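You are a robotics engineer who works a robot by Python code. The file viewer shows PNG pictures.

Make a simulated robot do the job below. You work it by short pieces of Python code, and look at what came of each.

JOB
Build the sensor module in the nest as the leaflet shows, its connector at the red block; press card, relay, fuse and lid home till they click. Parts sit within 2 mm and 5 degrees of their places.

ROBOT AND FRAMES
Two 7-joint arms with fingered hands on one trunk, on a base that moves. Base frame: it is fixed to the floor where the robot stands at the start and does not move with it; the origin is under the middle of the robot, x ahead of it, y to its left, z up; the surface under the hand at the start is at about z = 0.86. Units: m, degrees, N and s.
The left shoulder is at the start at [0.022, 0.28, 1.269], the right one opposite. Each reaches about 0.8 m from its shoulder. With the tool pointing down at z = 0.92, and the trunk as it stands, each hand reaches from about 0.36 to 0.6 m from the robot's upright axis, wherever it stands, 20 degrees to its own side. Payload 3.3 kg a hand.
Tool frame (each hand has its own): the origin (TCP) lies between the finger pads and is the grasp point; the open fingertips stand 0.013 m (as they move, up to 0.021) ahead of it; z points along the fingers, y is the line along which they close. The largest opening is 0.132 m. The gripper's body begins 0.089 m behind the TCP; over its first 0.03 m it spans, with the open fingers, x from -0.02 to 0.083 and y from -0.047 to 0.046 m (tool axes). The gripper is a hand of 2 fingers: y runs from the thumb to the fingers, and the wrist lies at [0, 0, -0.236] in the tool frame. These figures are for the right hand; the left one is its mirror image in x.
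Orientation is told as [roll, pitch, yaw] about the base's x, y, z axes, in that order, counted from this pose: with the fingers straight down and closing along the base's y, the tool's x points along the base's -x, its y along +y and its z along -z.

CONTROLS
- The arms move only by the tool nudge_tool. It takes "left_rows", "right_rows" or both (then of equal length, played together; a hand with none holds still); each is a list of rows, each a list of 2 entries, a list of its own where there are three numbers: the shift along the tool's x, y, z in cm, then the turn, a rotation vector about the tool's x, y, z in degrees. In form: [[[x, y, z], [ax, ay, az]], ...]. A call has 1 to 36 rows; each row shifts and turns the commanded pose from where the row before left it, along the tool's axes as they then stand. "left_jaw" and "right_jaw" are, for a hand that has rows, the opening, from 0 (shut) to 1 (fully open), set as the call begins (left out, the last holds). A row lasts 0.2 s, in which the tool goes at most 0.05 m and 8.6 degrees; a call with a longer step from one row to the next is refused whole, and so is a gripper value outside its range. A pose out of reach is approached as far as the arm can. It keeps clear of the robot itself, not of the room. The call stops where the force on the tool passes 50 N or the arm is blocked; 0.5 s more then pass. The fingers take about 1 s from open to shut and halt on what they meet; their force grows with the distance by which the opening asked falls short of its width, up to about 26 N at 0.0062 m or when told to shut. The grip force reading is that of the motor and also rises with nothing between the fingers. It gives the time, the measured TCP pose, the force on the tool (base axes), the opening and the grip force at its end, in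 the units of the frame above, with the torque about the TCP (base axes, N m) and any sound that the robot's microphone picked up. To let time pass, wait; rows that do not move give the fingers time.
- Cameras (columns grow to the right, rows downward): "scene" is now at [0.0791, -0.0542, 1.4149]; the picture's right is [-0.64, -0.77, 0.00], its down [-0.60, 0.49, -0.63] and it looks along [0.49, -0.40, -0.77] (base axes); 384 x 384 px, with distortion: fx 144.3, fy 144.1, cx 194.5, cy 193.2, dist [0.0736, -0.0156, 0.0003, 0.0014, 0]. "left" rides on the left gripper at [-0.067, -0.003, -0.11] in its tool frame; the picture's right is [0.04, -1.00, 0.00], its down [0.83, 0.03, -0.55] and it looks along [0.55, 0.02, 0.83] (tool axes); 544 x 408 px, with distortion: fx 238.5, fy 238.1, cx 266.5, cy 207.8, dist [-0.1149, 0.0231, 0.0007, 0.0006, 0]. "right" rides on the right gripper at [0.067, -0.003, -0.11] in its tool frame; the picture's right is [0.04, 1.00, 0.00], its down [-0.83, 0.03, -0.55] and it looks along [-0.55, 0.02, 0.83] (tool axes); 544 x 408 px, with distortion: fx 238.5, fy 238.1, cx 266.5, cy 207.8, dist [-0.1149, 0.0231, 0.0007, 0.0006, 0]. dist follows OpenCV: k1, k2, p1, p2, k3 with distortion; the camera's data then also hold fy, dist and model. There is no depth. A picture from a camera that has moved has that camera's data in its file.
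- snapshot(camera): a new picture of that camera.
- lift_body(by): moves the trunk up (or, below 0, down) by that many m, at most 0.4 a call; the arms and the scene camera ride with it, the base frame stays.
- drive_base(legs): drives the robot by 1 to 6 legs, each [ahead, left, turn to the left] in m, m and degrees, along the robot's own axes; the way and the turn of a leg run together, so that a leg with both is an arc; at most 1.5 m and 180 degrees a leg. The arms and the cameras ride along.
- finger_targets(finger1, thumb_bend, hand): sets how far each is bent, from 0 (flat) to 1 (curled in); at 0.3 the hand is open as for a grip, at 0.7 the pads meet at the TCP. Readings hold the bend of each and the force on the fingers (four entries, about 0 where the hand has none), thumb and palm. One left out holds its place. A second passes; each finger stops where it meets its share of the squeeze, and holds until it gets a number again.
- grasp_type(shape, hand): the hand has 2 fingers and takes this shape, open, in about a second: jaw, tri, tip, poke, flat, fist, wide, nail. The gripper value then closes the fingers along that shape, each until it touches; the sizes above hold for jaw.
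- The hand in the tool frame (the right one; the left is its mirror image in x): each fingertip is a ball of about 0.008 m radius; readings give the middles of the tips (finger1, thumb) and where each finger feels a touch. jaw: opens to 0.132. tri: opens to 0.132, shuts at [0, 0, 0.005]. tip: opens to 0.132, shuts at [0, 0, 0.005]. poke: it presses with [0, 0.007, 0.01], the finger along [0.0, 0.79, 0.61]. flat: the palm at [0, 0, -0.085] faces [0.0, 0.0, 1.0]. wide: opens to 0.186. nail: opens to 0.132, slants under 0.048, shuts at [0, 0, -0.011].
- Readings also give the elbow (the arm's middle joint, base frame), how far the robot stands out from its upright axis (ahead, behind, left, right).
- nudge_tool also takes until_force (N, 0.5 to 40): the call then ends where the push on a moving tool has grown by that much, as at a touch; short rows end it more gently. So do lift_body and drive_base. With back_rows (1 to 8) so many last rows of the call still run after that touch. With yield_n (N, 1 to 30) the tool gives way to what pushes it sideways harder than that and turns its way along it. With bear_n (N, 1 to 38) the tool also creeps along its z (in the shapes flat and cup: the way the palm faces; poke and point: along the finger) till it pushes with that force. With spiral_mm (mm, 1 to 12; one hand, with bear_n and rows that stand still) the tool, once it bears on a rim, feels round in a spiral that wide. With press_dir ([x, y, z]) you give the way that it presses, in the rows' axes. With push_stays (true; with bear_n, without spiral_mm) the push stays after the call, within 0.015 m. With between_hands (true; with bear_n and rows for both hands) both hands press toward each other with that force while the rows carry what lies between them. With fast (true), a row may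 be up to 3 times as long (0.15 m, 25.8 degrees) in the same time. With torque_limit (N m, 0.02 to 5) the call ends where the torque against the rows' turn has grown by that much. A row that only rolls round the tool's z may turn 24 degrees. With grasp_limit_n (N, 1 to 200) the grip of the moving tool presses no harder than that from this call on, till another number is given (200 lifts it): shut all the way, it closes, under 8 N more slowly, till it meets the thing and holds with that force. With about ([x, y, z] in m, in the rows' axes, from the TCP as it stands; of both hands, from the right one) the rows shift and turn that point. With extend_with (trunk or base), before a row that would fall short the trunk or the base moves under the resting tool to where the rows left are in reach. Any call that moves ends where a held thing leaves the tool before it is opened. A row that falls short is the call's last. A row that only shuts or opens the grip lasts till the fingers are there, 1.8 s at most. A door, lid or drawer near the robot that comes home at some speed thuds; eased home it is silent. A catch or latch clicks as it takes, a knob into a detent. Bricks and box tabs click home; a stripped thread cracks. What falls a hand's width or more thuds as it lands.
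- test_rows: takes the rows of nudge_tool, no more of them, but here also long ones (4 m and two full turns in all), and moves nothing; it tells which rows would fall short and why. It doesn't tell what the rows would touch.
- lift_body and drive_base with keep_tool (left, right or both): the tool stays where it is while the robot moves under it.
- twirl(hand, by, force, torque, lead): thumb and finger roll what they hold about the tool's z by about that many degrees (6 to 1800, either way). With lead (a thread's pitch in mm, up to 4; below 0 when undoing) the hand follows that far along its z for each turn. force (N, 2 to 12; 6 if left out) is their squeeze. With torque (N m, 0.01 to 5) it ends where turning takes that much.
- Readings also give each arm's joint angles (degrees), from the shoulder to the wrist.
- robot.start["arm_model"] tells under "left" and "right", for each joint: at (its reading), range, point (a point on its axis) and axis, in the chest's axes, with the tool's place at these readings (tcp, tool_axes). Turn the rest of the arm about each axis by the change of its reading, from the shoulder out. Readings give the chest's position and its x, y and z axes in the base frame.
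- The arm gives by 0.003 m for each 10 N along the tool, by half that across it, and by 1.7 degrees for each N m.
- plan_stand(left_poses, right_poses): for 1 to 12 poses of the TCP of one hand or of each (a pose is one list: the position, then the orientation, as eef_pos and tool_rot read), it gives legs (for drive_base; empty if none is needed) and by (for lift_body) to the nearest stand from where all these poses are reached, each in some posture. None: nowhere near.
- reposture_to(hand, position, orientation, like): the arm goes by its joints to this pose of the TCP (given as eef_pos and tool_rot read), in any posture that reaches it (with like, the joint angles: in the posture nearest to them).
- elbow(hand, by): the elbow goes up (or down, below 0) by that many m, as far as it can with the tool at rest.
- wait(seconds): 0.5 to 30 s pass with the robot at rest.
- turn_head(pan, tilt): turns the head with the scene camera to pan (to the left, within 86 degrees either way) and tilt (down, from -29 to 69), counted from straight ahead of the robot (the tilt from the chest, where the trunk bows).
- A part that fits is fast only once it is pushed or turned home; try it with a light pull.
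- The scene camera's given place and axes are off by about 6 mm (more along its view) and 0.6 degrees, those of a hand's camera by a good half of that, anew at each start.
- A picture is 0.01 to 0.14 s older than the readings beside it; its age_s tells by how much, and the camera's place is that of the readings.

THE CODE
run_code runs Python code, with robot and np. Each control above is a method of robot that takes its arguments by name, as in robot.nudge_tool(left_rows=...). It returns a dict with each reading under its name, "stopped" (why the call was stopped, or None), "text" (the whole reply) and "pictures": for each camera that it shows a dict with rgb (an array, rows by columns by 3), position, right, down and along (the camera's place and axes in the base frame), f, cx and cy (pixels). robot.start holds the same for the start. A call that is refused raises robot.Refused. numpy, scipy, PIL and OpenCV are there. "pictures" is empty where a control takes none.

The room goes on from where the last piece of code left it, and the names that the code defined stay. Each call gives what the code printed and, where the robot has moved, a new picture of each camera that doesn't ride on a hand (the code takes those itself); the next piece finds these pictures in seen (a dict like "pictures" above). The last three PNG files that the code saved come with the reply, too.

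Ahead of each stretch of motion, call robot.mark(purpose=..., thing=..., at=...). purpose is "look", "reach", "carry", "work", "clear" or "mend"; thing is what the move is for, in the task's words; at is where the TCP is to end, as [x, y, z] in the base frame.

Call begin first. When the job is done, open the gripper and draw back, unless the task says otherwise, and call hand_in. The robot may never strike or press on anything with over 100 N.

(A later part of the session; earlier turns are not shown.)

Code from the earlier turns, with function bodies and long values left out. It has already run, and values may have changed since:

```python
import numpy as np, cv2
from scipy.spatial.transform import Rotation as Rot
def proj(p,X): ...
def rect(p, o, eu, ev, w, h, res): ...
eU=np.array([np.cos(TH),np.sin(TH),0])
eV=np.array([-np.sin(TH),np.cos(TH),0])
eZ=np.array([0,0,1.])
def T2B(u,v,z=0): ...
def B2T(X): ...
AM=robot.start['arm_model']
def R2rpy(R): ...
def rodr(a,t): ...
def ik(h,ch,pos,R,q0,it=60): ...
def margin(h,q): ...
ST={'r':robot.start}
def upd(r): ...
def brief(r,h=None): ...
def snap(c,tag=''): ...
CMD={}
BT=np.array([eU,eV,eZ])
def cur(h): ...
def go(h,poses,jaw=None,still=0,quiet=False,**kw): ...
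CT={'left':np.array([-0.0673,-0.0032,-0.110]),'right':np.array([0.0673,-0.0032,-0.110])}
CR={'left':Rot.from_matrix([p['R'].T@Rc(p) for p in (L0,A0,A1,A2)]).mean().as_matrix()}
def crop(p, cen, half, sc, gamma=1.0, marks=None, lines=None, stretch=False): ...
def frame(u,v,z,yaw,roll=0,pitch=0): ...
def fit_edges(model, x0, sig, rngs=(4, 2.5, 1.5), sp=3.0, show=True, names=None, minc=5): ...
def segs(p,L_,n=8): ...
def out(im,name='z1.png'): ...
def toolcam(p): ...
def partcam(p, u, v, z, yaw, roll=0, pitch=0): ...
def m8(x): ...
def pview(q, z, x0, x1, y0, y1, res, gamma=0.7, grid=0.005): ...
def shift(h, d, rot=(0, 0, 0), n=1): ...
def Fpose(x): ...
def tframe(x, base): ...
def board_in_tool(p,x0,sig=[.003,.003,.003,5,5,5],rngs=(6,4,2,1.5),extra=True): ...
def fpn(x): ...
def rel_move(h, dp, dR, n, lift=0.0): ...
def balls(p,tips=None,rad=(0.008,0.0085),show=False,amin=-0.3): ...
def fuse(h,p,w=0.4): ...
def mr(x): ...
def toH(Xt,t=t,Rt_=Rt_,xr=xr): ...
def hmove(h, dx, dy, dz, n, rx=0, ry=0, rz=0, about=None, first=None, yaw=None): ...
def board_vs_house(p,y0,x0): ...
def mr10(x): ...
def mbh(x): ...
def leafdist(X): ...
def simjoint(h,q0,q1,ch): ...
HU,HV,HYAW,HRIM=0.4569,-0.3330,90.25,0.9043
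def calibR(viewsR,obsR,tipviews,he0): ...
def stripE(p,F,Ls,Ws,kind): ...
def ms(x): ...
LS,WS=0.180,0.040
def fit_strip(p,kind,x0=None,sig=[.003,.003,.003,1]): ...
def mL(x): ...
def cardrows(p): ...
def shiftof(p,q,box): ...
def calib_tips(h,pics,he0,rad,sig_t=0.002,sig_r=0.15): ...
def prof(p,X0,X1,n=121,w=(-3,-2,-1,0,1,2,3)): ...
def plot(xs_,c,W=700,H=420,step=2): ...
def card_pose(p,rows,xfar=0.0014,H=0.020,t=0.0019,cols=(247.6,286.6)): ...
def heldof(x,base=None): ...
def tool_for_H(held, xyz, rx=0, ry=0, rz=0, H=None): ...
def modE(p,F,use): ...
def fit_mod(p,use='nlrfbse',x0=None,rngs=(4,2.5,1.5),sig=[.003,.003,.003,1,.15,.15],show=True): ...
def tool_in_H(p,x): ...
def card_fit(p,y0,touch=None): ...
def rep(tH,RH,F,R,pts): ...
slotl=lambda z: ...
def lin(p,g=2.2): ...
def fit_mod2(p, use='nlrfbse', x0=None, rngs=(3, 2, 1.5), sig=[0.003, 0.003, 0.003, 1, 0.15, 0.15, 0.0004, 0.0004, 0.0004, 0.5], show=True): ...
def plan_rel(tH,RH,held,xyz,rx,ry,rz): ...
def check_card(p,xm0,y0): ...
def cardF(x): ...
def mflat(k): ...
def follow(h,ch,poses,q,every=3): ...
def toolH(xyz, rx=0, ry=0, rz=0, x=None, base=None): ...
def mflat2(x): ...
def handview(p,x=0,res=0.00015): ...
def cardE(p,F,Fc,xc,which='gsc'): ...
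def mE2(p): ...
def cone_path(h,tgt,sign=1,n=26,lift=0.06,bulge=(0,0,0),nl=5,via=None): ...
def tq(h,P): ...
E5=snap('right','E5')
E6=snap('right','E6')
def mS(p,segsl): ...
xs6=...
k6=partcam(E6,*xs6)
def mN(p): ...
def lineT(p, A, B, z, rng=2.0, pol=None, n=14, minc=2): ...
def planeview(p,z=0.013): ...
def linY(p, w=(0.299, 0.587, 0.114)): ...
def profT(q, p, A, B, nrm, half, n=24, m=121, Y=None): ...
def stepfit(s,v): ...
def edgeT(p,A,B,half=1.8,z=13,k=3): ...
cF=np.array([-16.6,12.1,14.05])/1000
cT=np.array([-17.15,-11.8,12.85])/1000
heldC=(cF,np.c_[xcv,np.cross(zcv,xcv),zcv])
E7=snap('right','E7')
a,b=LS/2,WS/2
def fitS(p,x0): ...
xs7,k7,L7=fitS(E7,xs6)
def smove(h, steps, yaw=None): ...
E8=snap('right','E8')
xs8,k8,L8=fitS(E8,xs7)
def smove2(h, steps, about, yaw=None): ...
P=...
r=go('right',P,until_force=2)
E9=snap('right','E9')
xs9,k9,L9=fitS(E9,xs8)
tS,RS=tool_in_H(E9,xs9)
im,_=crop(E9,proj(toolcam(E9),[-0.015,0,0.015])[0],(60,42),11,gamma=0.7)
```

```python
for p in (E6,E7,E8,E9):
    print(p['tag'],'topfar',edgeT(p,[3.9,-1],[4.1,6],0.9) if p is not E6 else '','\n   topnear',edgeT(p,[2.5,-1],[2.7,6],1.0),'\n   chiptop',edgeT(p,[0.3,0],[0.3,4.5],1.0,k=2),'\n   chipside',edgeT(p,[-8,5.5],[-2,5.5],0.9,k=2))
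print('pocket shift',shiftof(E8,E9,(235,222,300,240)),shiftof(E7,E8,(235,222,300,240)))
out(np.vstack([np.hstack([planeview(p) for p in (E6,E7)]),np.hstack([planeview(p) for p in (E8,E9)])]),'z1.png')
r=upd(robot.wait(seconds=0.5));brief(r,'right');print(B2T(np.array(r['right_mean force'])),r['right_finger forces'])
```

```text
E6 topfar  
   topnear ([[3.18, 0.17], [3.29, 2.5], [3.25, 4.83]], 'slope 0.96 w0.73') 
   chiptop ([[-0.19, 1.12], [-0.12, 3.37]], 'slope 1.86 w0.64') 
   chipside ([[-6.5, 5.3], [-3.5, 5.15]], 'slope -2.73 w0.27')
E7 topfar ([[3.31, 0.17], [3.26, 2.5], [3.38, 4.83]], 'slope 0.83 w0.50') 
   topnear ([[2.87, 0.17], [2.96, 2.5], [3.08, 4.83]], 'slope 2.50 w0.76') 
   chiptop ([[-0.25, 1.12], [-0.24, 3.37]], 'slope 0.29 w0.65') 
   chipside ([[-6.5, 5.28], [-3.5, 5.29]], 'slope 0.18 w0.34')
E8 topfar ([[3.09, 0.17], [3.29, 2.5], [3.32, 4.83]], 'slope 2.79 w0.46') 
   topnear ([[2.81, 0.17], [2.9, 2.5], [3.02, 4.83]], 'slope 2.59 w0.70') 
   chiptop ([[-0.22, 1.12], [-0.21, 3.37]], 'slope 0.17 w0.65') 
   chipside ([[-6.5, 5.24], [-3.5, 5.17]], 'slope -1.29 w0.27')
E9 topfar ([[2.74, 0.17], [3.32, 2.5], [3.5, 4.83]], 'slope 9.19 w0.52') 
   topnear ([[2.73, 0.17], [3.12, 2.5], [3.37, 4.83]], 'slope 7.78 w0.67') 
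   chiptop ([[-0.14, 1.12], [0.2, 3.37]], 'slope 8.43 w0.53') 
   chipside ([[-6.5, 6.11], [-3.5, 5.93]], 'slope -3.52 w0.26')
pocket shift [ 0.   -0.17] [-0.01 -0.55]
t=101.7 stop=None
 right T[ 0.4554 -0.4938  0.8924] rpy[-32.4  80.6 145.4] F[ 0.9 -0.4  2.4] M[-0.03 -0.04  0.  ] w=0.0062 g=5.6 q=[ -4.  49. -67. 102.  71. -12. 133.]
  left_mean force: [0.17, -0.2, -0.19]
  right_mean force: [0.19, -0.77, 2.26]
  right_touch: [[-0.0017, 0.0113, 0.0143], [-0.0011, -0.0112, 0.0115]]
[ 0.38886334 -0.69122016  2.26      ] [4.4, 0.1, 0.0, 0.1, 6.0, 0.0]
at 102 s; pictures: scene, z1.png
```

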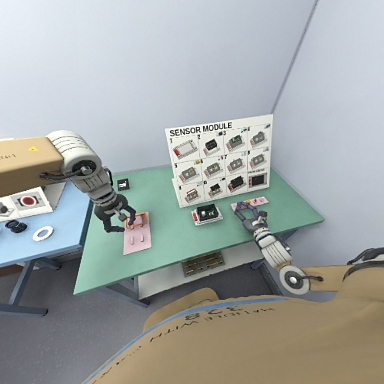

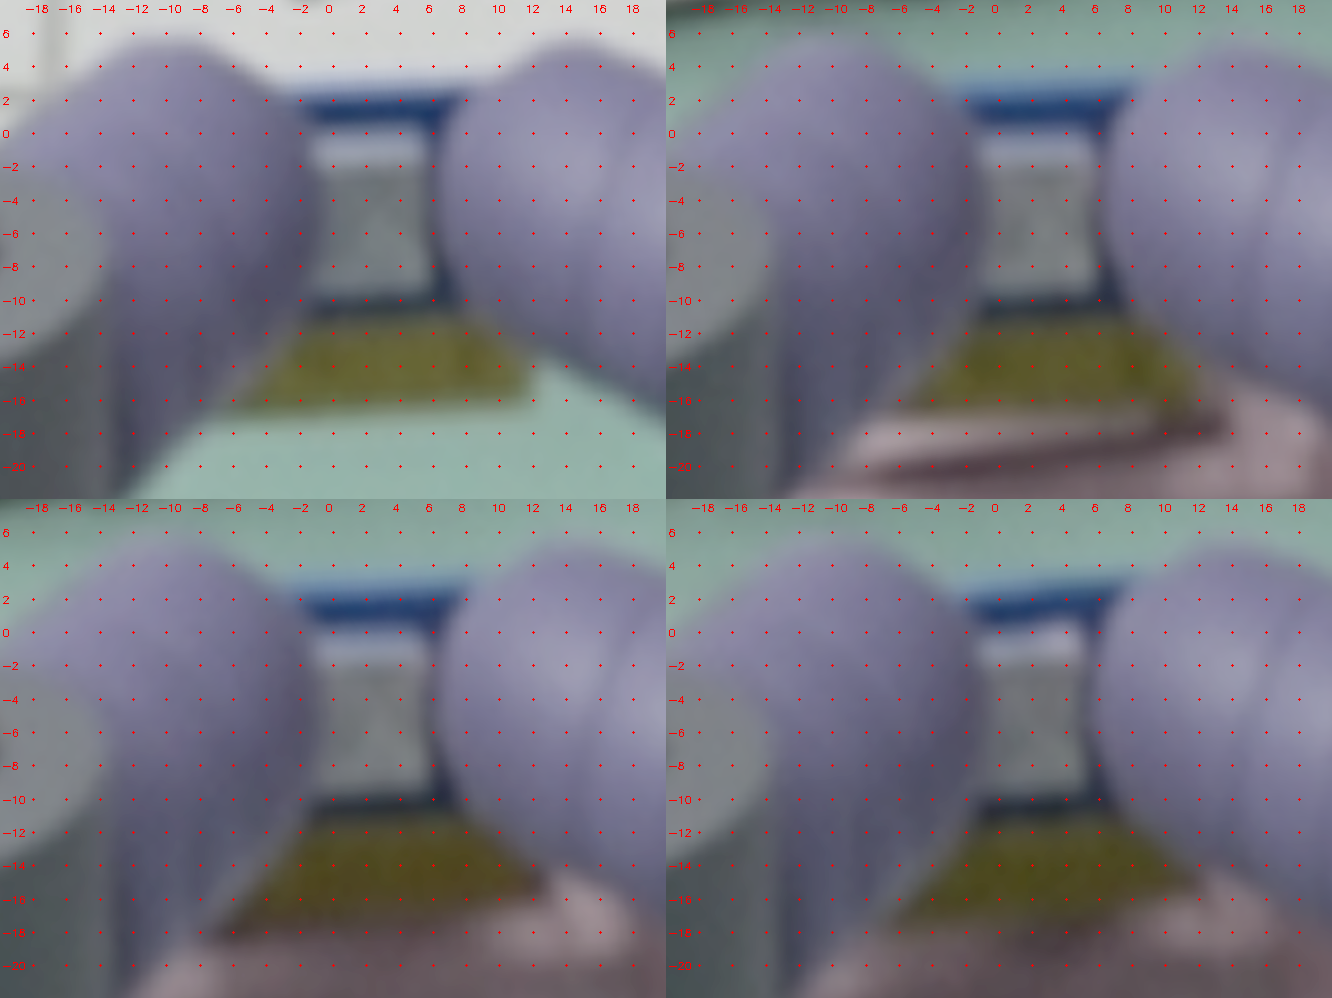

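```python
E10=snap('right','E10')
def chrom(p,k):
    im=p['rgb'].astype(float);s=im.sum(2)+30
    return {'by':(im[...,2]-0.5*(im[...,0]+im[...,1]))/s,'bg':(im[...,2]-im[...,1])/s,'Y':linY(p)}[k]
def edgeC(p,A,B,kind,half=1.8,z=13,k=4):
    tc=toolcam(p);A=np.r_[A,z]/1000;B=np.r_[B,z]/1000;ax=1 if abs((B-A)[1])>abs((B-A)[0]) else 0;nr=np.zeros(3);nr[1-ax]=1;o=[];Y=chrom(p,kind)
    for i in range(k):
        a=A+(B-A)*i/k;b=A+(B-A)*(i+1)/k;s,v=profT(tc,p,a,b,nr,half/1000,Y=Y);d,w,c=stepfit(s,v);o.append(((a+b)/2+nr*d)[:2]*1000)
    o=np.array(o);c=np.polyfit(o[:,ax],o[:,1-ax],1)
    return '%s slope %.1f'%(o[:,1-ax].round(2).tolist(),np.degrees(np.arctan(c[0])))
for p in (E5,E6,E7,E8,E9,E10):
    print(p['tag'],'goldblue',edgeC(p,[-11.6,-1],[-11.3,7],'by',1.5),'| chipbottom',edgeC(p,[-9.4,-0.5],[-9.3,4.5],'Y',1.0,k=3),'| top',edgeC(p,[3,-1],[3.3,6.5],'bg',1.6),'| side',edgeC(p,[-9,5.3],[-2,5.3],'Y',0.8,k=3))
xs10,k10,_=fitS(E10,xs9)
def enh(k,p):
    im=pview(k,0.0071,0.042,0.078,-0.007,0.007,0.00004,gamma=1,grid=1).astype(float);im=np.clip((im-15)/95,0,1)**0.8*255;im=im.astype(np.uint8).copy()
    for y in (-1.1,1.3): cv2.line(im,(0,int((y+7)/0.04)),(60,int((y+7)/0.04)),(255,0,0),1);cv2.line(im,(840,int((y+7)/0.04)),(900,int((y+7)/0.04)),(255,0,0),1)
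    return im
out(np.vstack([enh(k8,E8),enh(k9,E9),enh(k10,E10)]),'z1.png')
```

```text
E5 goldblue [-11.8, -11.76, -11.68, -11.54] slope 2.5 | chipbottom [-9.98, -10.02, -9.9] slope 1.4 | top [44.91, 41.35, 5.38, 2.75] slope -83.4 | side [5.55, 5.46, 5.47] slope -0.9
E6 goldblue [-11.47, -11.4, -11.18, -10.98] slope 4.8 | chipbottom [-9.44, -9.32, -9.21] slope 4.0 | top [1.45, 0.89, 0.33, 0.26] slope -12.4 | side [5.44, 5.18, 5.17] slope -3.3
E7 goldblue [-11.54, -11.44, -11.22, -11.08] slope 4.6 | chipbottom [-9.34, -9.18, -9.04] slope 5.3 | top [2.43, 2.09, 2.12, 2.13] slope -2.7 | side [5.4, 5.15, 5.41] slope 0.1
E8 goldblue [-11.56, -11.4, -11.23, -10.88] slope 6.3 | chipbottom [-9.36, -9.16, -9.02] slope 5.7 | top [1.95, 1.55, 1.88, 2.18] slope 3.1 | side [5.37, 5.13, 5.22] slope -2.0
E9 goldblue [-11.55, -11.44, -11.31, -11.08] slope 4.4 | chipbottom [-9.42, -9.24, -9.07] slope 6.1 | top [0.96, 2.16, 2.73, 2.83] slope 18.2 | side [4.87, 5.83, 5.84] slope 11.7
E10 goldblue [-11.5, -11.07, -10.9, -10.24] slope 11.2 | chipbottom [-9.31, -8.92, -8.69] slope 10.6 | top [2.62, 2.72, 2.89, 3.1] slope 4.9 | side [4.9, 5.82, 5.87] slope 11.8
fit u=0.4660(0.0004) v=-0.5543(0.0003) z=0.8672(0.0005) yaw=90.3903(0.3256) r=0.0449(0.2175) p=-0.1273(0.3801) medres 0.08 n=94
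at 102 s; pictures: z1.png
```

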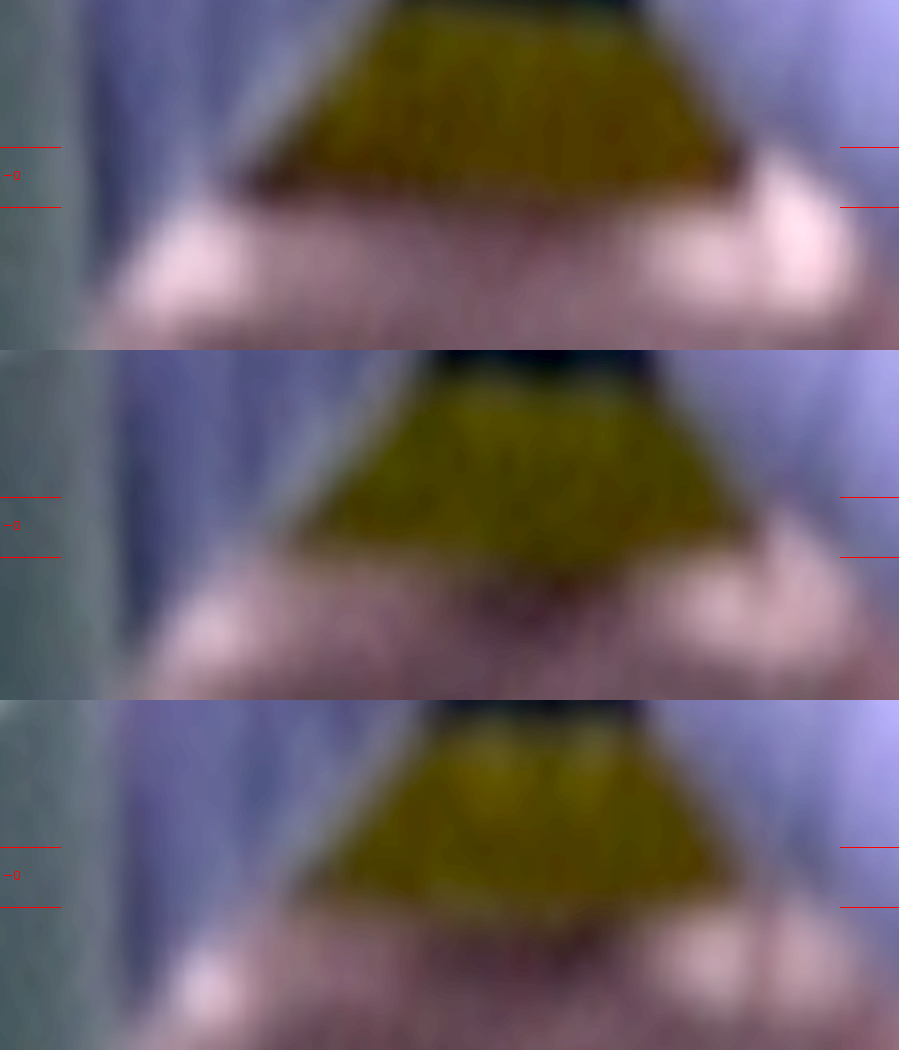

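```python
out(np.vstack([np.hstack([planeview(p) for p in (E7,E8)]),np.hstack([planeview(p) for p in (E9,E10)])]),'z1.png')
im,_=crop(E10,proj(toolcam(E10),[-0.012,0,0.015])[0],(34,26),19,gamma=0.55);out(im[::-1,::-1].copy(),'z2.png')
for p,x in ((E7,xs7),(E8,xs8),(E9,xs9),(E10,xs10)):
    tS,RS=tool_in_H(p,x);print(p['tag'],[((tS+RS@X)*1000).round(2) for X in (cF,cT)],np.degrees(Rot.from_matrix(RS@heldC[1]).as_euler('xyz')).round(1))
print(ST['r']['right_fingertips'])
```

```text
E7 [array([49.4 ,  0.17,  9.43]), array([73.26,  0.2 , 11.29])] [ 7.8 -4.5  0.1]
E8 [array([49.  , -0.09,  6.35]), array([72.85,  0.01,  8.39])] [ 7.4 -4.9  0.3]
E9 [array([47.82,  0.34,  6.15]), array([71.7 ,  0.4 ,  7.85])] [ 7.7 -4.1  0.2]
E10 [array([48.19,  0.52,  6.16]), array([72.06,  0.56,  7.82])] [ 7.7 -4.   0.1]
[[0.0003, 0.0129, 0.0047], [0.0001, -0.0084, 0.0039]]
at 102 s; pictures: z1.png, z2.png
```

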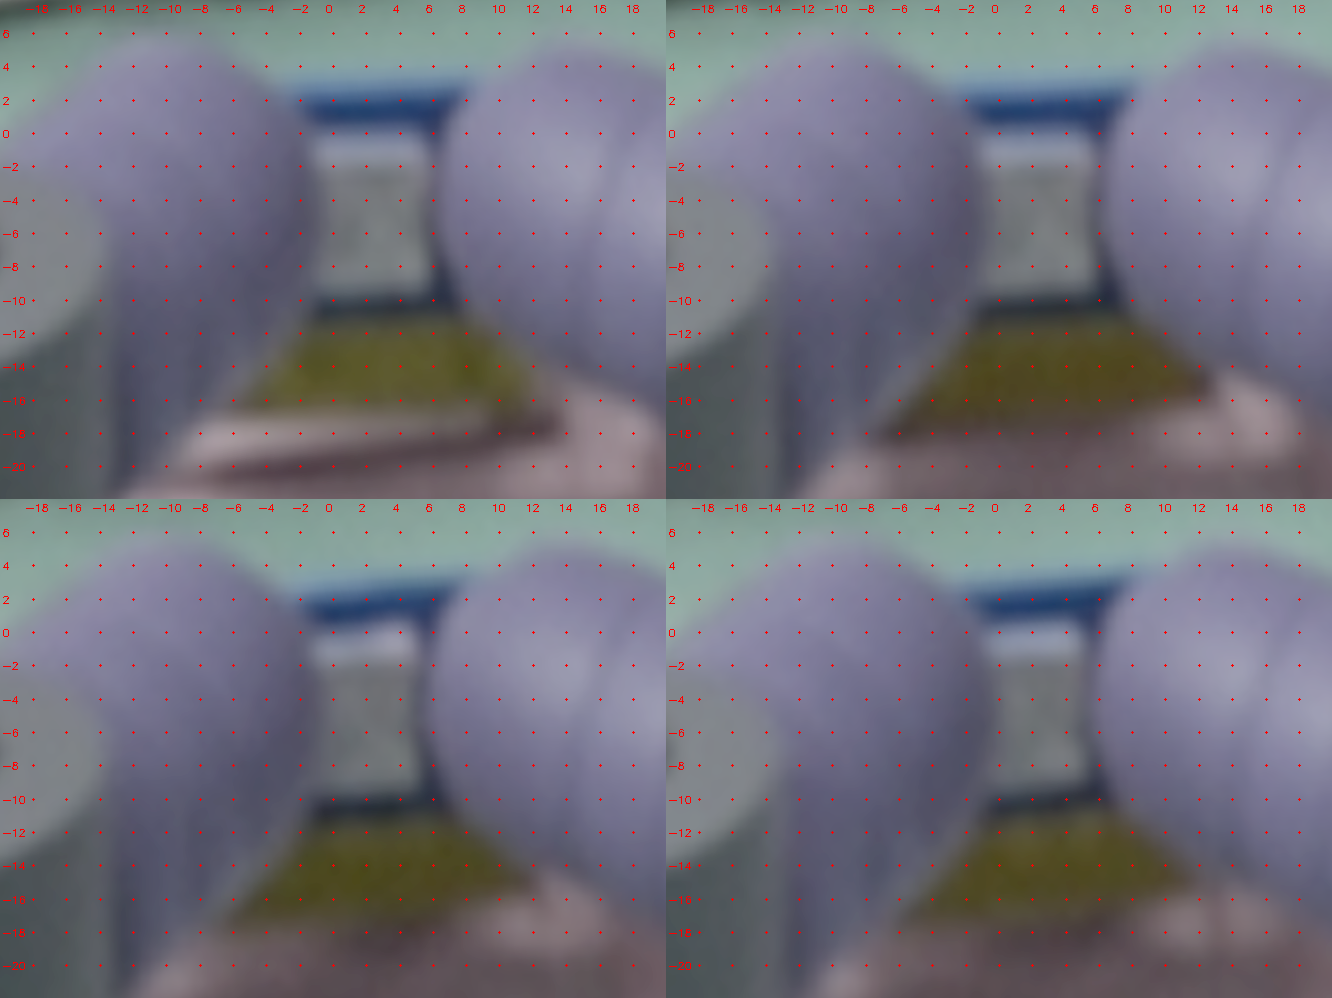

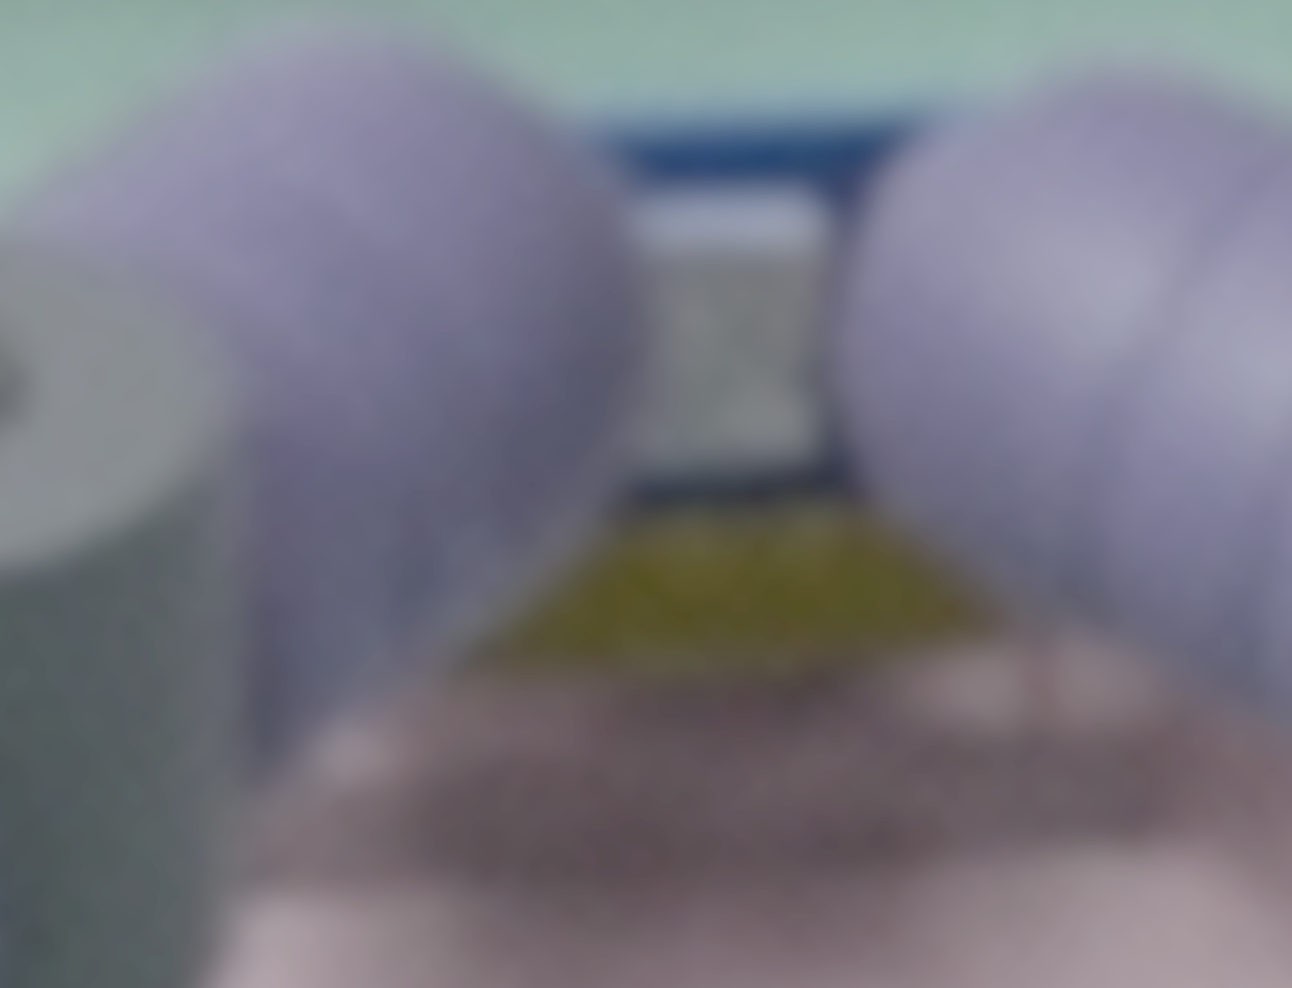

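```python
fuse('right',E10,w=0.3)
P=smove2('right',[[0.15,-0.2,0.35,0,-0.5,-0.5],[0.4,-0.55,0.5,0,-1,-1.3],[0.6,-0.85,0.4,0,-1.5,-2],[0.6,-0.9,0.1,0,-1.5,-2],[0.6,-0.9,-0.25,0,-1.5,-2],[0.6,-0.9,-0.6,0,-1.5,-2],[0.6,-0.9,-0.95,0,-1.5,-2],[0.6,-0.9,-1.3,0,-1.5,-2]],cF)
robot.mark(purpose='mend',thing='card',at=P[-1][0].tolist())
r=go('right',P,still=2,until_force=2.0)
print(r['right_fingertips'],r['right_finger forces'],r.get('right_touch'))
E11=snap('right','E11')
xs11,k11,_=fitS(E11,xs10);tS,RS=tool_in_H(E11,xs11);print([((tS+RS@X)*1000).round(2) for X in (cF,cT)],np.degrees(Rot.from_matrix(RS@heldC[1]).as_euler('xyz')).round(1))
out(np.hstack([planeview(p) for p in (E10,E11)]),'z1.png')
out(np.vstack([enh(k10,E10),enh(k11,E11)]),'z2.png')
```

```text
act [0.455, -0.4944, 0.8926, -32.4055, 80.5577, 145.3663] diff [-0.7, -0.3, 0.2, 0.1, 0.1, 0.2]
t=103.9 stop=None
 right T[ 0.4577 -0.4941  0.8912] rpy[-38.   79.9 137.7] F[-0.2 -1.9  2.7] M[-0.01 -0.03 -0.02] w=0.0059 g=5.8 q=[ -5.  46. -64. 101.  70. -12. 132.]
  left_mean force: [0.36, 0.03, 0.05]
  right_mean force: [-0.27, -0.28, 1.73]
  right_touch: [[-0.0009, 0.0103, 0.0137], [0.0014, -0.0105, 0.0075]]
  right joints allow a turn about the tool's z of: [40.0, -310.0]
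  cmd [  0.4563  -0.4939   0.8916 -39.1574  79.6079 136.7148]
[[0.0004, 0.0121, 0.0056], [-0.0003, -0.0071, 0.0042]] [4.0, 0.0, 0.0, 0.0, 4.8, 0.0] [[-0.0009, 0.0103, 0.0137], [0.0014, -0.0105, 0.0075]]
fit u=0.4661(0.0004) v=-0.5547(0.0003) z=0.8668(0.0005) yaw=90.2207(0.3176) r=0.0218(0.2189) p=-0.1109(0.3712) medres 0.10 n=94
[array([48.81, -0.27,  4.89]), array([72.64, -1.02,  7.07])] [ 7.6 -5.2 -1.8]
at 104 s; pictures: scene, z1.png, z2.png
```

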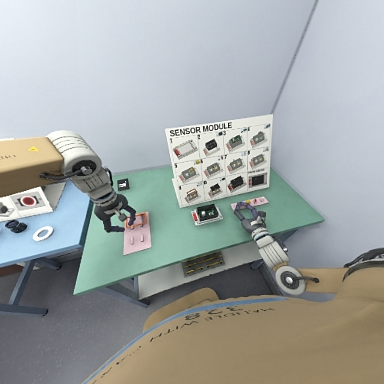

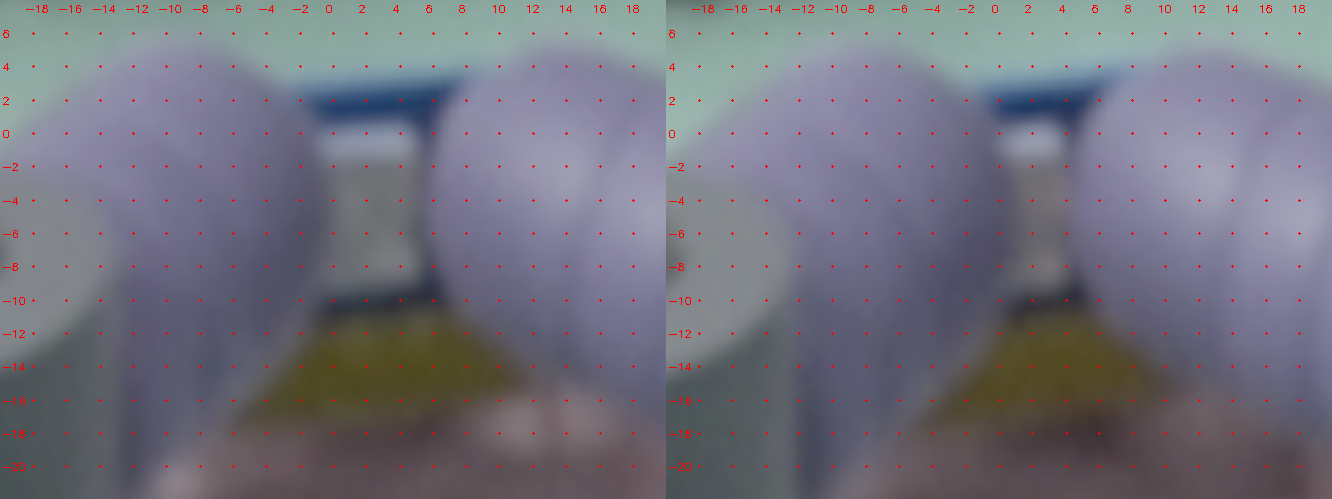

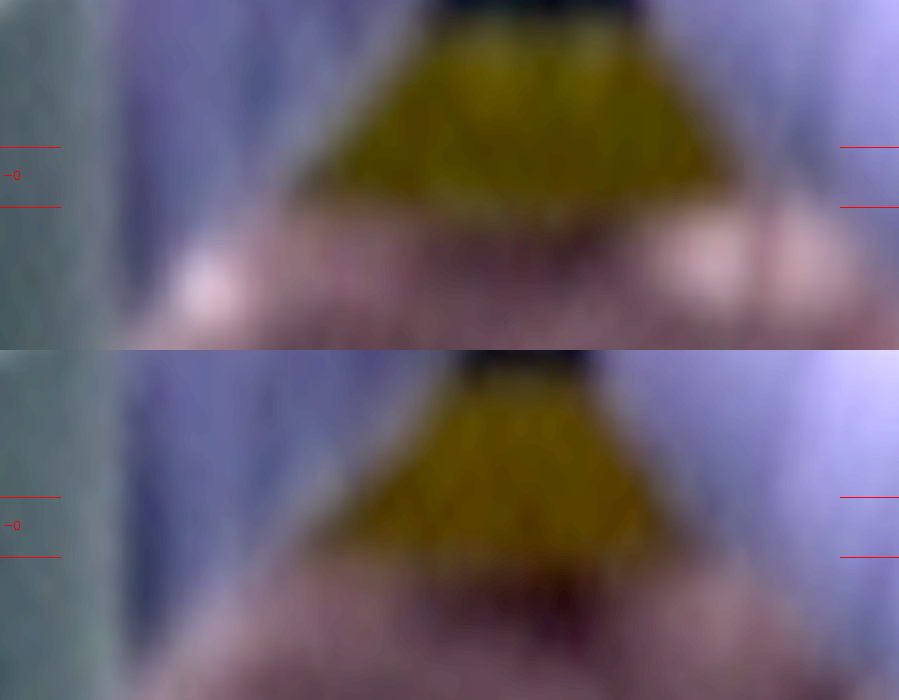

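```python
fuse('right',E11,w=0.5)
P=smove2('right',[[0,0,1.2],[0,0,2.8],[0,0,4.2]],cF)
robot.mark(purpose='mend',thing='card',at=P[-1][0].tolist())
r=go('right',P)
print(r['right_fingertips'],r['right_finger forces'],r.get('right_touch'))
E12=snap('right','E12')
xs12,k12,_=fitS(E12,xs11);tS,RS=tool_in_H(E12,xs12);print([((tS+RS@X)*1000).round(2) for X in (cF,cT)],np.degrees(Rot.from_matrix(RS@heldC[1]).as_euler('xyz')).round(1))
out(np.hstack([planeview(p) for p in (E11,E12)]),'z1.png')
im,_=crop(E12,proj(toolcam(E12),[-0.012,0,0.015])[0],(34,26),19,gamma=0.55);out(im[::-1,::-1].copy(),'z2.png')
```

```text
act [0.4564, -0.4942, 0.8914, -38.6406, 79.7477, 137.1721] diff [0.1, -0.3, -0.1, 0.5, 0.1, 0.5]
t=104.8 stop=None
 right T[ 0.4564 -0.494   0.8946] rpy[-37.9  79.9 138. ] F[-0.5 -0.2 -0.1] M[ 0.01 -0.01 -0.02] w=0.0060 g=5.7 q=[ -5.  47. -64. 102.  70. -12. 132.]
  right_touch: [[-0.0021, 0.0096, 0.0148], [-0.0007, -0.0078, 0.0065]]
  right joints allow a turn about the tool's z of: [40.0, -310.0]
  cmd [  0.4564  -0.4942   0.8956 -38.6406  79.7477 137.1721]
[[0.0004, 0.0121, 0.0056], [0.0004, -0.0074, 0.0026]] [4.1, 0.0, 0.0, 0.0, 5.5, 0.0] [[-0.0021, 0.0096, 0.0148], [-0.0007, -0.0078, 0.0065]]
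fit u=0.4667(0.0004) v=-0.5543(0.0002) z=0.8671(0.0004) yaw=90.3552(0.2885) r=0.0251(0.2175) p=-0.0480(0.3476) medres 0.08 n=95
[array([49.19, -0.6 ,  7.93]), array([73.02, -1.33, 10.11])] [ 7.7 -5.2 -1.8]
at 105 s; pictures: scene, z1.png, z2.png
```

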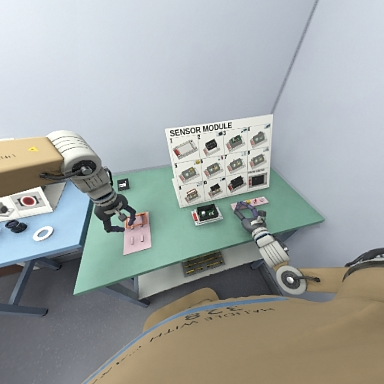

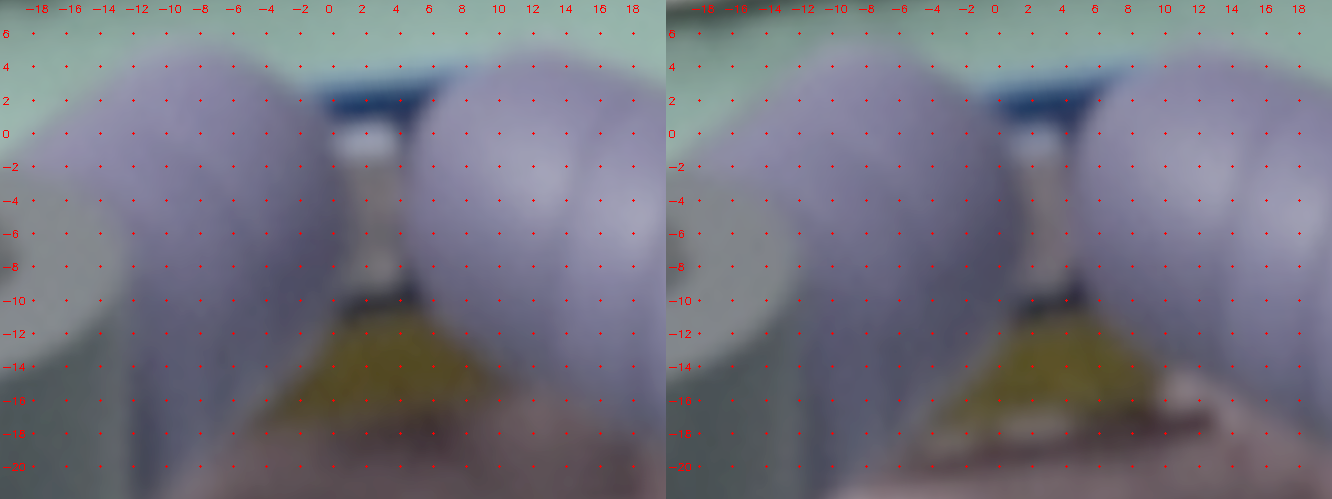

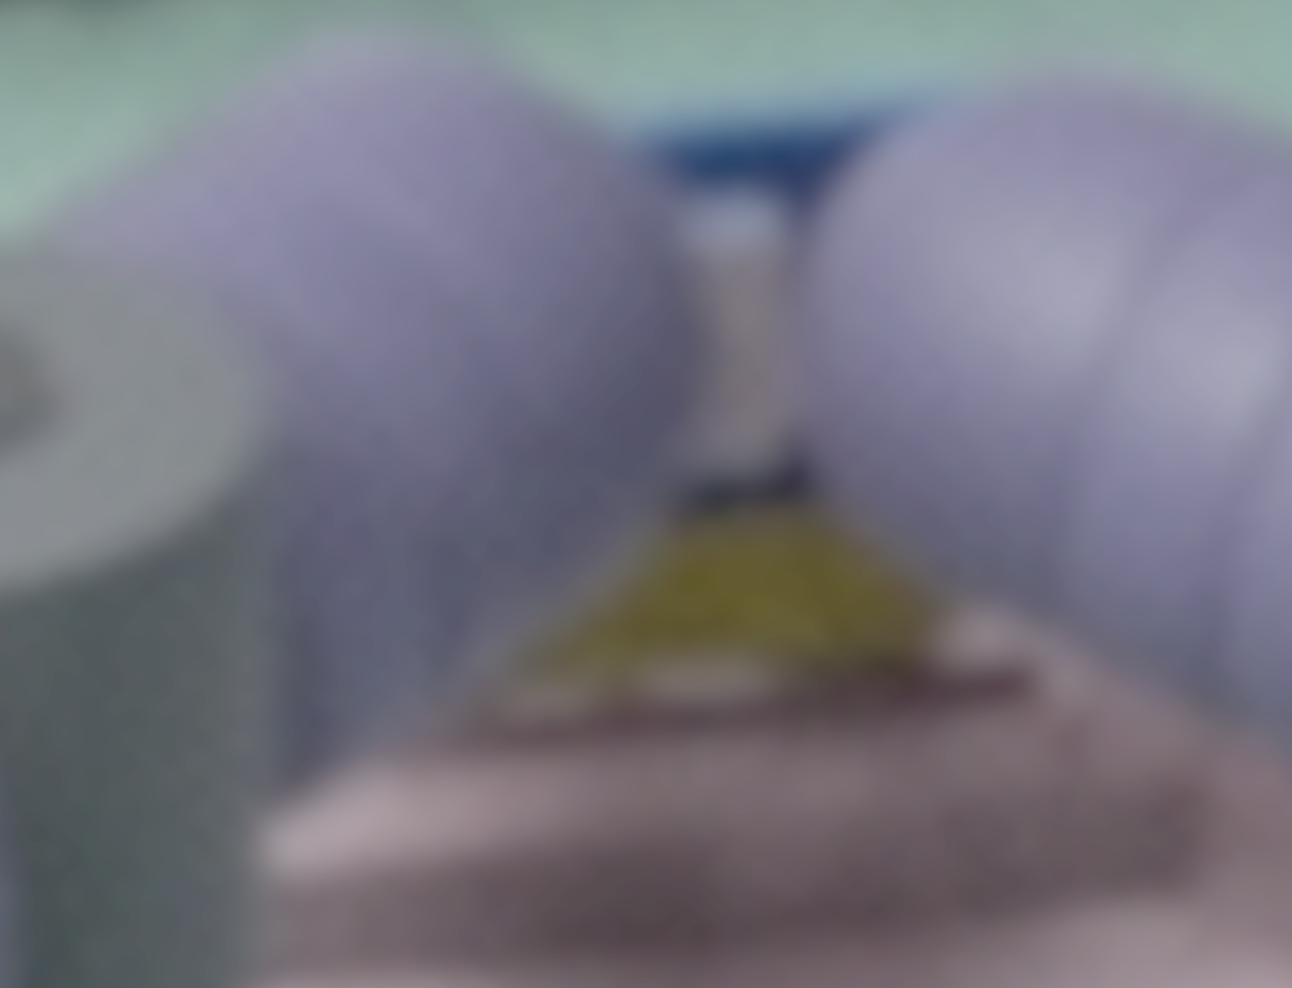

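```python
r=ST['r'];ch=(np.array(r['chest position']),np.array(r['chest axes']).T);qL=np.array(r['left_joint angles'],float)
print(CT['left'],CR['left'].round(2),cur('left'))
card=T2B(0.4665,-0.4935,0.882);rng=np.random.default_rng(0)
HP=np.array([[0,0,0.015],[0,0.047,-0.042],[0,-0.05,-0.042],[0,0.033,-0.01],[0,-0.03,-0.012],[-0.085,0.025,-0.095],[-0.085,-0.025,-0.095],[-0.085,0,-0.13],[0.02,0.046,-0.09],[0.02,-0.046,-0.09]])
R0L=CMD['left'][1];res=[]
tR,RR=CMD['right'];HR=tR+(HP*[-1,1,1])@RR.T
for i in range(40000):
    el=np.radians(rng.uniform(30,75));az=np.radians(rng.uniform(8,50));d=rng.uniform(0.16,0.27)
    c=card+d*(np.cos(el)*(np.sin(az)*eU+np.cos(az)*eV)+np.sin(el)*eZ)
    tl=np.radians(rng.uniform(20,70));ta=np.radians(rng.uniform(-10,50));z=np.sin(tl)*(-np.cos(ta)*eV+np.sin(ta)*eU)-np.cos(tl)*eZ
    x=np.cross(z,rng.normal(size=3));x/=np.linalg.norm(x);R=np.c_[x,np.cross(z,x),z];t=c-R@CT['left']
    v=CR['left'].T@(R.T@(card-c));
    if v[2]<=0 or abs(v[0]/v[2])>0.8 or abs(v[1]/v[2])>0.62: continue
    vt=R.T@(card-c);hitp=CT['left']+vt*(-CT['left'][0]/max(vt[0],1e-6))
    if hitp[2]<0.03 and abs(hitp[1])<0.07: continue
    W=t+HP@R.T
    if min(leafdist(w) for w in W)<0.035 or W[:,2].min()<0.94 or np.linalg.norm(W[:,None]-HR[None],axis=2).min()<0.06: continue
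    wr=t-0.236*z
    if np.linalg.norm(wr-(ch[0]+ch[1]@np.array(AM['left']['point'][1])))>0.6: continue
    ang=np.degrees(Rot.from_matrix(R@R0L.T).magnitude());res.append((d+ang*0.0003-az*0.05,d,np.degrees(az),np.degrees(el),ang,t,R))
res.sort(key=lambda a:a[0]);print(len(res));good=[]
for s_,d,az,el,ang,t,R in res[:150]:
    q,e,el_=ik('left',ch,t,R,qL)
    if e<1e-3 and margin('left',q).min()>8:
        good.append((t,R));print(len(good)-1,round(d,3),round(az),round(el),round(ang),B2T(t).round(3),R2rpy(BT@R).round(),q.round())
        if len(good)>9:break
```

```text
[-0.0673 -0.0032 -0.11  ] [[ 0.04  0.83  0.55]
 [-1.    0.03  0.02]
 [ 0.   -0.55  0.83]] [   0.45600309   -0.01160136    0.93268836   -0.13178622   -3.45775497 -145.86988555]
563
at 105 s; pictures: none, as the robot has not moved
```

```python
pts=np.array(AM['left']['point']);print(np.linalg.norm(pts[3]-pts[1]),np.linalg.norm(pts[5]-pts[3]),np.linalg.norm(np.array(AM['left']['tcp'])-pts[5]),B2T(ch[0]+ch[1]@pts[1]),AM['left']['range'])
sh=ch[0]+ch[1]@pts[1];good=[]
for s_,d,az,el,ang,t,R in res:
    dw=np.linalg.norm(t-0.236*R[:,2]-sh)
    if dw>0.57: continue
    for q7 in (95,0,-90):
        q,e,el_=ik('left',ch,t,R,np.r_[qL[:6],q7],30)
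        if e<1e-3 and margin('left',q).min()>4:
            good.append((t,R));print(len(good)-1,round(d,3),round(az),round(el),round(ang),round(dw,3),B2T(t).round(3),R2rpy(BT@R).round(),q.round());break
    if len(good)>9:break
print(sorted(round(np.linalg.norm(a[5]-0.236*a[6][:,2]-sh),3) for a in res)[:20])
```

```text
0.29257400773137726 0.2219375813151076 0.2364287630555978 [0.02363033 0.13138355 1.27238189] [[-66.0, 170.0], [-23.0, 147.0], [-147.0, 147.0], [2.0, 144.0], [-84.0, 84.0], [-115.0, 115.0], [-172.0, 172.0]]
[np.float64(0.531), np.float64(0.537), np.float64(0.538), np.float64(0.539), np.float64(0.541), np.float64(0.541), np.float64(0.543), np.float64(0.544), np.float64(0.544), np.float64(0.545), np.float64(0.545), np.float64(0.546), np.float64(0.547), np.float64(0.548), np.float64(0.548), np.float64(0.548), np.float64(0.548), np.float64(0.548), np.float64(0.548), np.float64(0.549)]
at 105 s; pictures: none, as the robot has not moved
```

```python
Es=[E12]+[snap('right','E12b') for _ in range(5)]
E12a=dict(E12);E12a['rgb']=np.mean([p['rgb'].astype(float) for p in Es],0).round().astype(np.uint8);E12a.pop('fl',None)
print([np.abs(p['rgb'].astype(float)-E12['rgb']).mean().round(2) for p in Es])
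def planeview2(p,z=0.013,res=0.00003,lo=15,hi=130):
    tc=toolcam(p);im=rect(tc,[0.006,-0.008,z],[0,1,0],[-1,0,0],0.022,0.028,res).astype(float);im=(np.clip((im-lo)/(hi-lo),0,1)**0.75*255).astype(np.uint8).copy()
    for y in np.arange(-6,14,2):
        cv2.putText(im,'%d'%y,(int((y/1000+0.008)/res)-8,12),0,0.4,(255,0,0),1)
        for x in np.arange(-20,7,2): cv2.drawMarker(im,(int((y/1000+0.008)/res),int((0.006-x/1000)/res)),(255,0,0),cv2.MARKER_CROSS,3,1)
    for x in np.arange(-20,7,2): cv2.putText(im,'%d'%x,(2,int((0.006-x/1000)/res)+4),0,0.4,(255,0,0),1)
    return im
out(np.hstack([planeview2(E7),planeview2(E12a)]),'z1.png')
for p,ys,yc in ((E6,12.1,5.3),(E7,12.1,5.3),(E12a,9.8,3.9)):
    print(p['tag'],'chiptopside',edgeC(p,[-1.5,yc],[-0.3,yc],'Y',1.0,k=2),'side',edgeC(p,[-15.8,ys],[-14.6,ys],'Y',1.3,k=2))
print('gold',edgeC(E12a,[-17.2,-2.5],[-16.3,5],'Y',0.9,k=4),'top',edgeC(E12a,[2.8,0],[3.6,6],'Y',1.3,k=4),'gb',edgeC(E12a,[-11.2,1.5],[-10.7,5],'by',1.3,k=3))
print('E7 top',edgeC(E7,[2.8,0],[3.1,6],'Y',1.3,k=4))
```

```text
[np.float64(0.0), np.float64(1.25), np.float64(2.44), np.float64(9.35), np.float64(2.71), np.float64(1.05)]
E6 chiptopside [5.15, 5.11] slope -4.1 side [12.1, 12.06] slope -3.6
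E7 chiptopside [5.3, 5.17] slope -11.9 side [11.95, 11.85] slope -9.2
E12 chiptopside [3.4, 3.42] slope 1.3 side [10.05, 10.09] slope 3.8
gold [-17.08, -16.71, -16.69, -16.7] slope 3.6 top [3.03, 3.24, 3.38, 3.63] slope 7.4 gb [-11.27, -11.14, -10.78] slope 11.8
E7 top [2.9, 2.93, 3.06, 3.08] slope 2.6
at 105 s; pictures: z1.png
```

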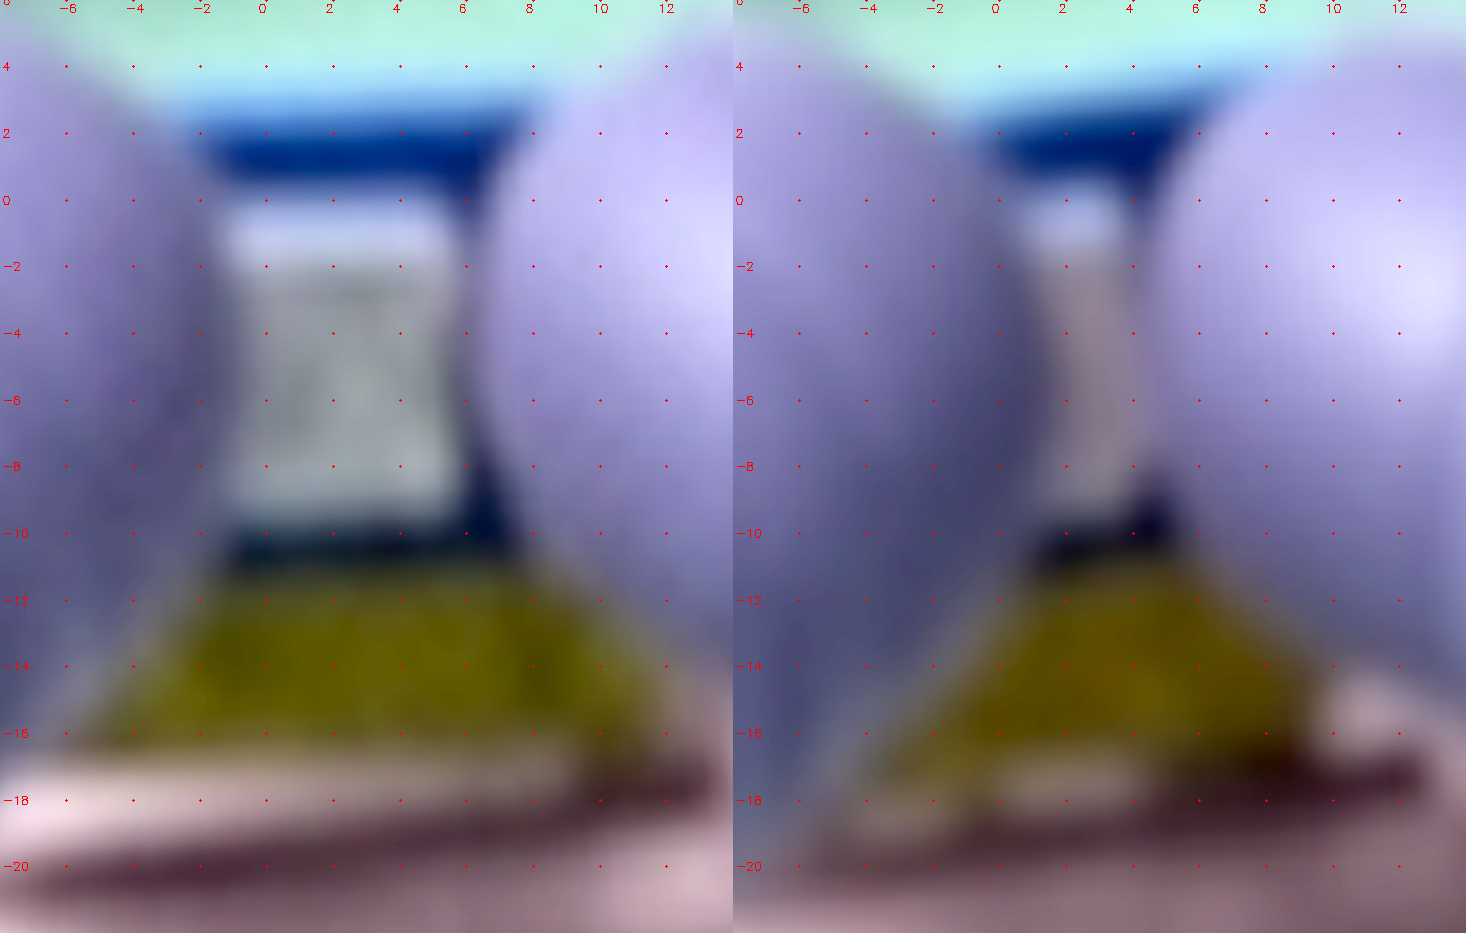

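```python
cF=np.array([-15.6,9.9,13.85])/1000;cT=np.array([-16.35,-13.65,9.27])/1000
xcv=(cT-cF)/np.linalg.norm(cT-cF);zcv=np.array([1.,0,0])-xcv*xcv[0];zcv/=np.linalg.norm(zcv);heldC=(cF,np.c_[xcv,np.cross(zcv,xcv),zcv])
tS,RS=tool_in_H(E12,xs12);print([((tS+RS@X)*1000).round(2) for X in (cF,cT)],np.degrees(Rot.from_matrix(RS@heldC[1]).as_euler('xyz')).round(1))
s,v=profT(k12,E12a,np.array([0.0482,0,0.0071]),np.array([0.0495,0,0.0071]),[0,1,0],0.007,m=29);print(np.c_[s*1000,v**(1/2.2)*255].round(1).T)
s,v=profT(k12,E12a,np.array([0.048,0,0.0071]),np.array([0.048,0.0006,0.0071]),[1,0,0],0.003,m=13);print(np.c_[s*1000+48,v**(1/2.2)*255].round(1).T)
```

```text
[array([51.27, -0.71,  9.17]), array([75.  ,  1.95, 11.59])] [ 6.7 -5.8  6.4]
[[-7.  -6.5 -6.  -5.5 -5.  -4.5 -4.  -3.5 -3.  -2.5 -2.  -1.5 -1.  -0.5  0.   0.5  1.   1.5  2.   2.5  3.   3.5  4.   4.5  5.   5.5  6.   6.5  7. ]
 [50.5 49.  47.5 46.2 45.5 46.6 49.9 55.4 62.2 67.2 68.5 64.9 56.6 47.8 42.4 42.3 46.  50.5 54.  55.8 56.2 55.3 53.7 52.  49.7 46.8 44.7 43.6 42.7]]
[[45.  45.5 46.  46.5 47.  47.5 48.  48.5 49.  49.5 50.  50.5 51. ]
 [54.2 57.2 60.4 64.5 69.2 71.3 63.9 49.4 35.1 29.3 28.7 28.2 26.8]]
at 105 s; pictures: none, as the robot has not moved
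```

```python
fuse('right',E12,w=0.7)
dp,dR,t2,R2=plan_rel(tS,RS,heldC,[0.0492,0.00025,0.0088],7.0,-9.5,0)
P=rel_move('right',dp,dR,4);print(tq('right',P))
robot.mark(purpose='mend',thing='card',at=P[-1][0].tolist())
r=go('right',P,still=1)
print(r['right_fingertips'],r['right_finger forces'],r.get('right_touch'))
E13=snap('right','E13')
xs13,k13,_=fitS(E13,xs12);tS,RS=tool_in_H(E13,xs13);print([((tS+RS@X)*1000).round(2) for X in (cF,cT)],np.degrees(Rot.from_matrix(RS@heldC[1]).as_euler('xyz')).round(1))
out(np.hstack([planeview2(E12a),planeview2(E13)]),'z1.png')
out(np.vstack([enh(k12,E12),enh(k13,E13)]),'z2.png')
```

```text
act [0.4564, -0.4942, 0.8953, -38.3967, 79.7894, 137.4534] diff [-0.0, 0.0, -0.3, 0.2, 0.0, 0.3]
every row is in reach
t=105.9 stop=None
 right T[ 0.4557 -0.4961  0.8951] rpy[-46.9  76.6 123.1] F[ 0.7 -0.1 -0.5] M[-0.01  0.05 -0.01] w=0.0060 g=6.0 q=[ -8.  41. -57. 104.  71. -15. 129.]
  right_touch: [[-0.0019, 0.0098, 0.0137], [-0.0009, -0.0081, 0.0065]]
  right joints allow a turn about the tool's z of: [50.0, -300.0]
  cmd [  0.4566  -0.4963   0.8956 -47.8223  76.5652 121.8765]
[[0.0004, 0.0121, 0.0056], [0.0004, -0.0074, 0.0026]] [4.1, 0.1, 0.0, 0.0, 5.9, 0.0] [[-0.0019, 0.0098, 0.0137], [-0.0009, -0.0081, 0.0065]]
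fit u=0.4652(0.0004) v=-0.5542(0.0002) z=0.8674(0.0005) yaw=90.1094(0.2828) r=0.0320(0.2234) p=-0.0582(0.3503) medres 0.07 n=91
[array([49.23,  1.27,  9.55]), array([72.9 ,  1.36, 13.51])] [ 7.1 -9.5  0.2]
at 106 s; pictures: scene, z1.png, z2.png
```

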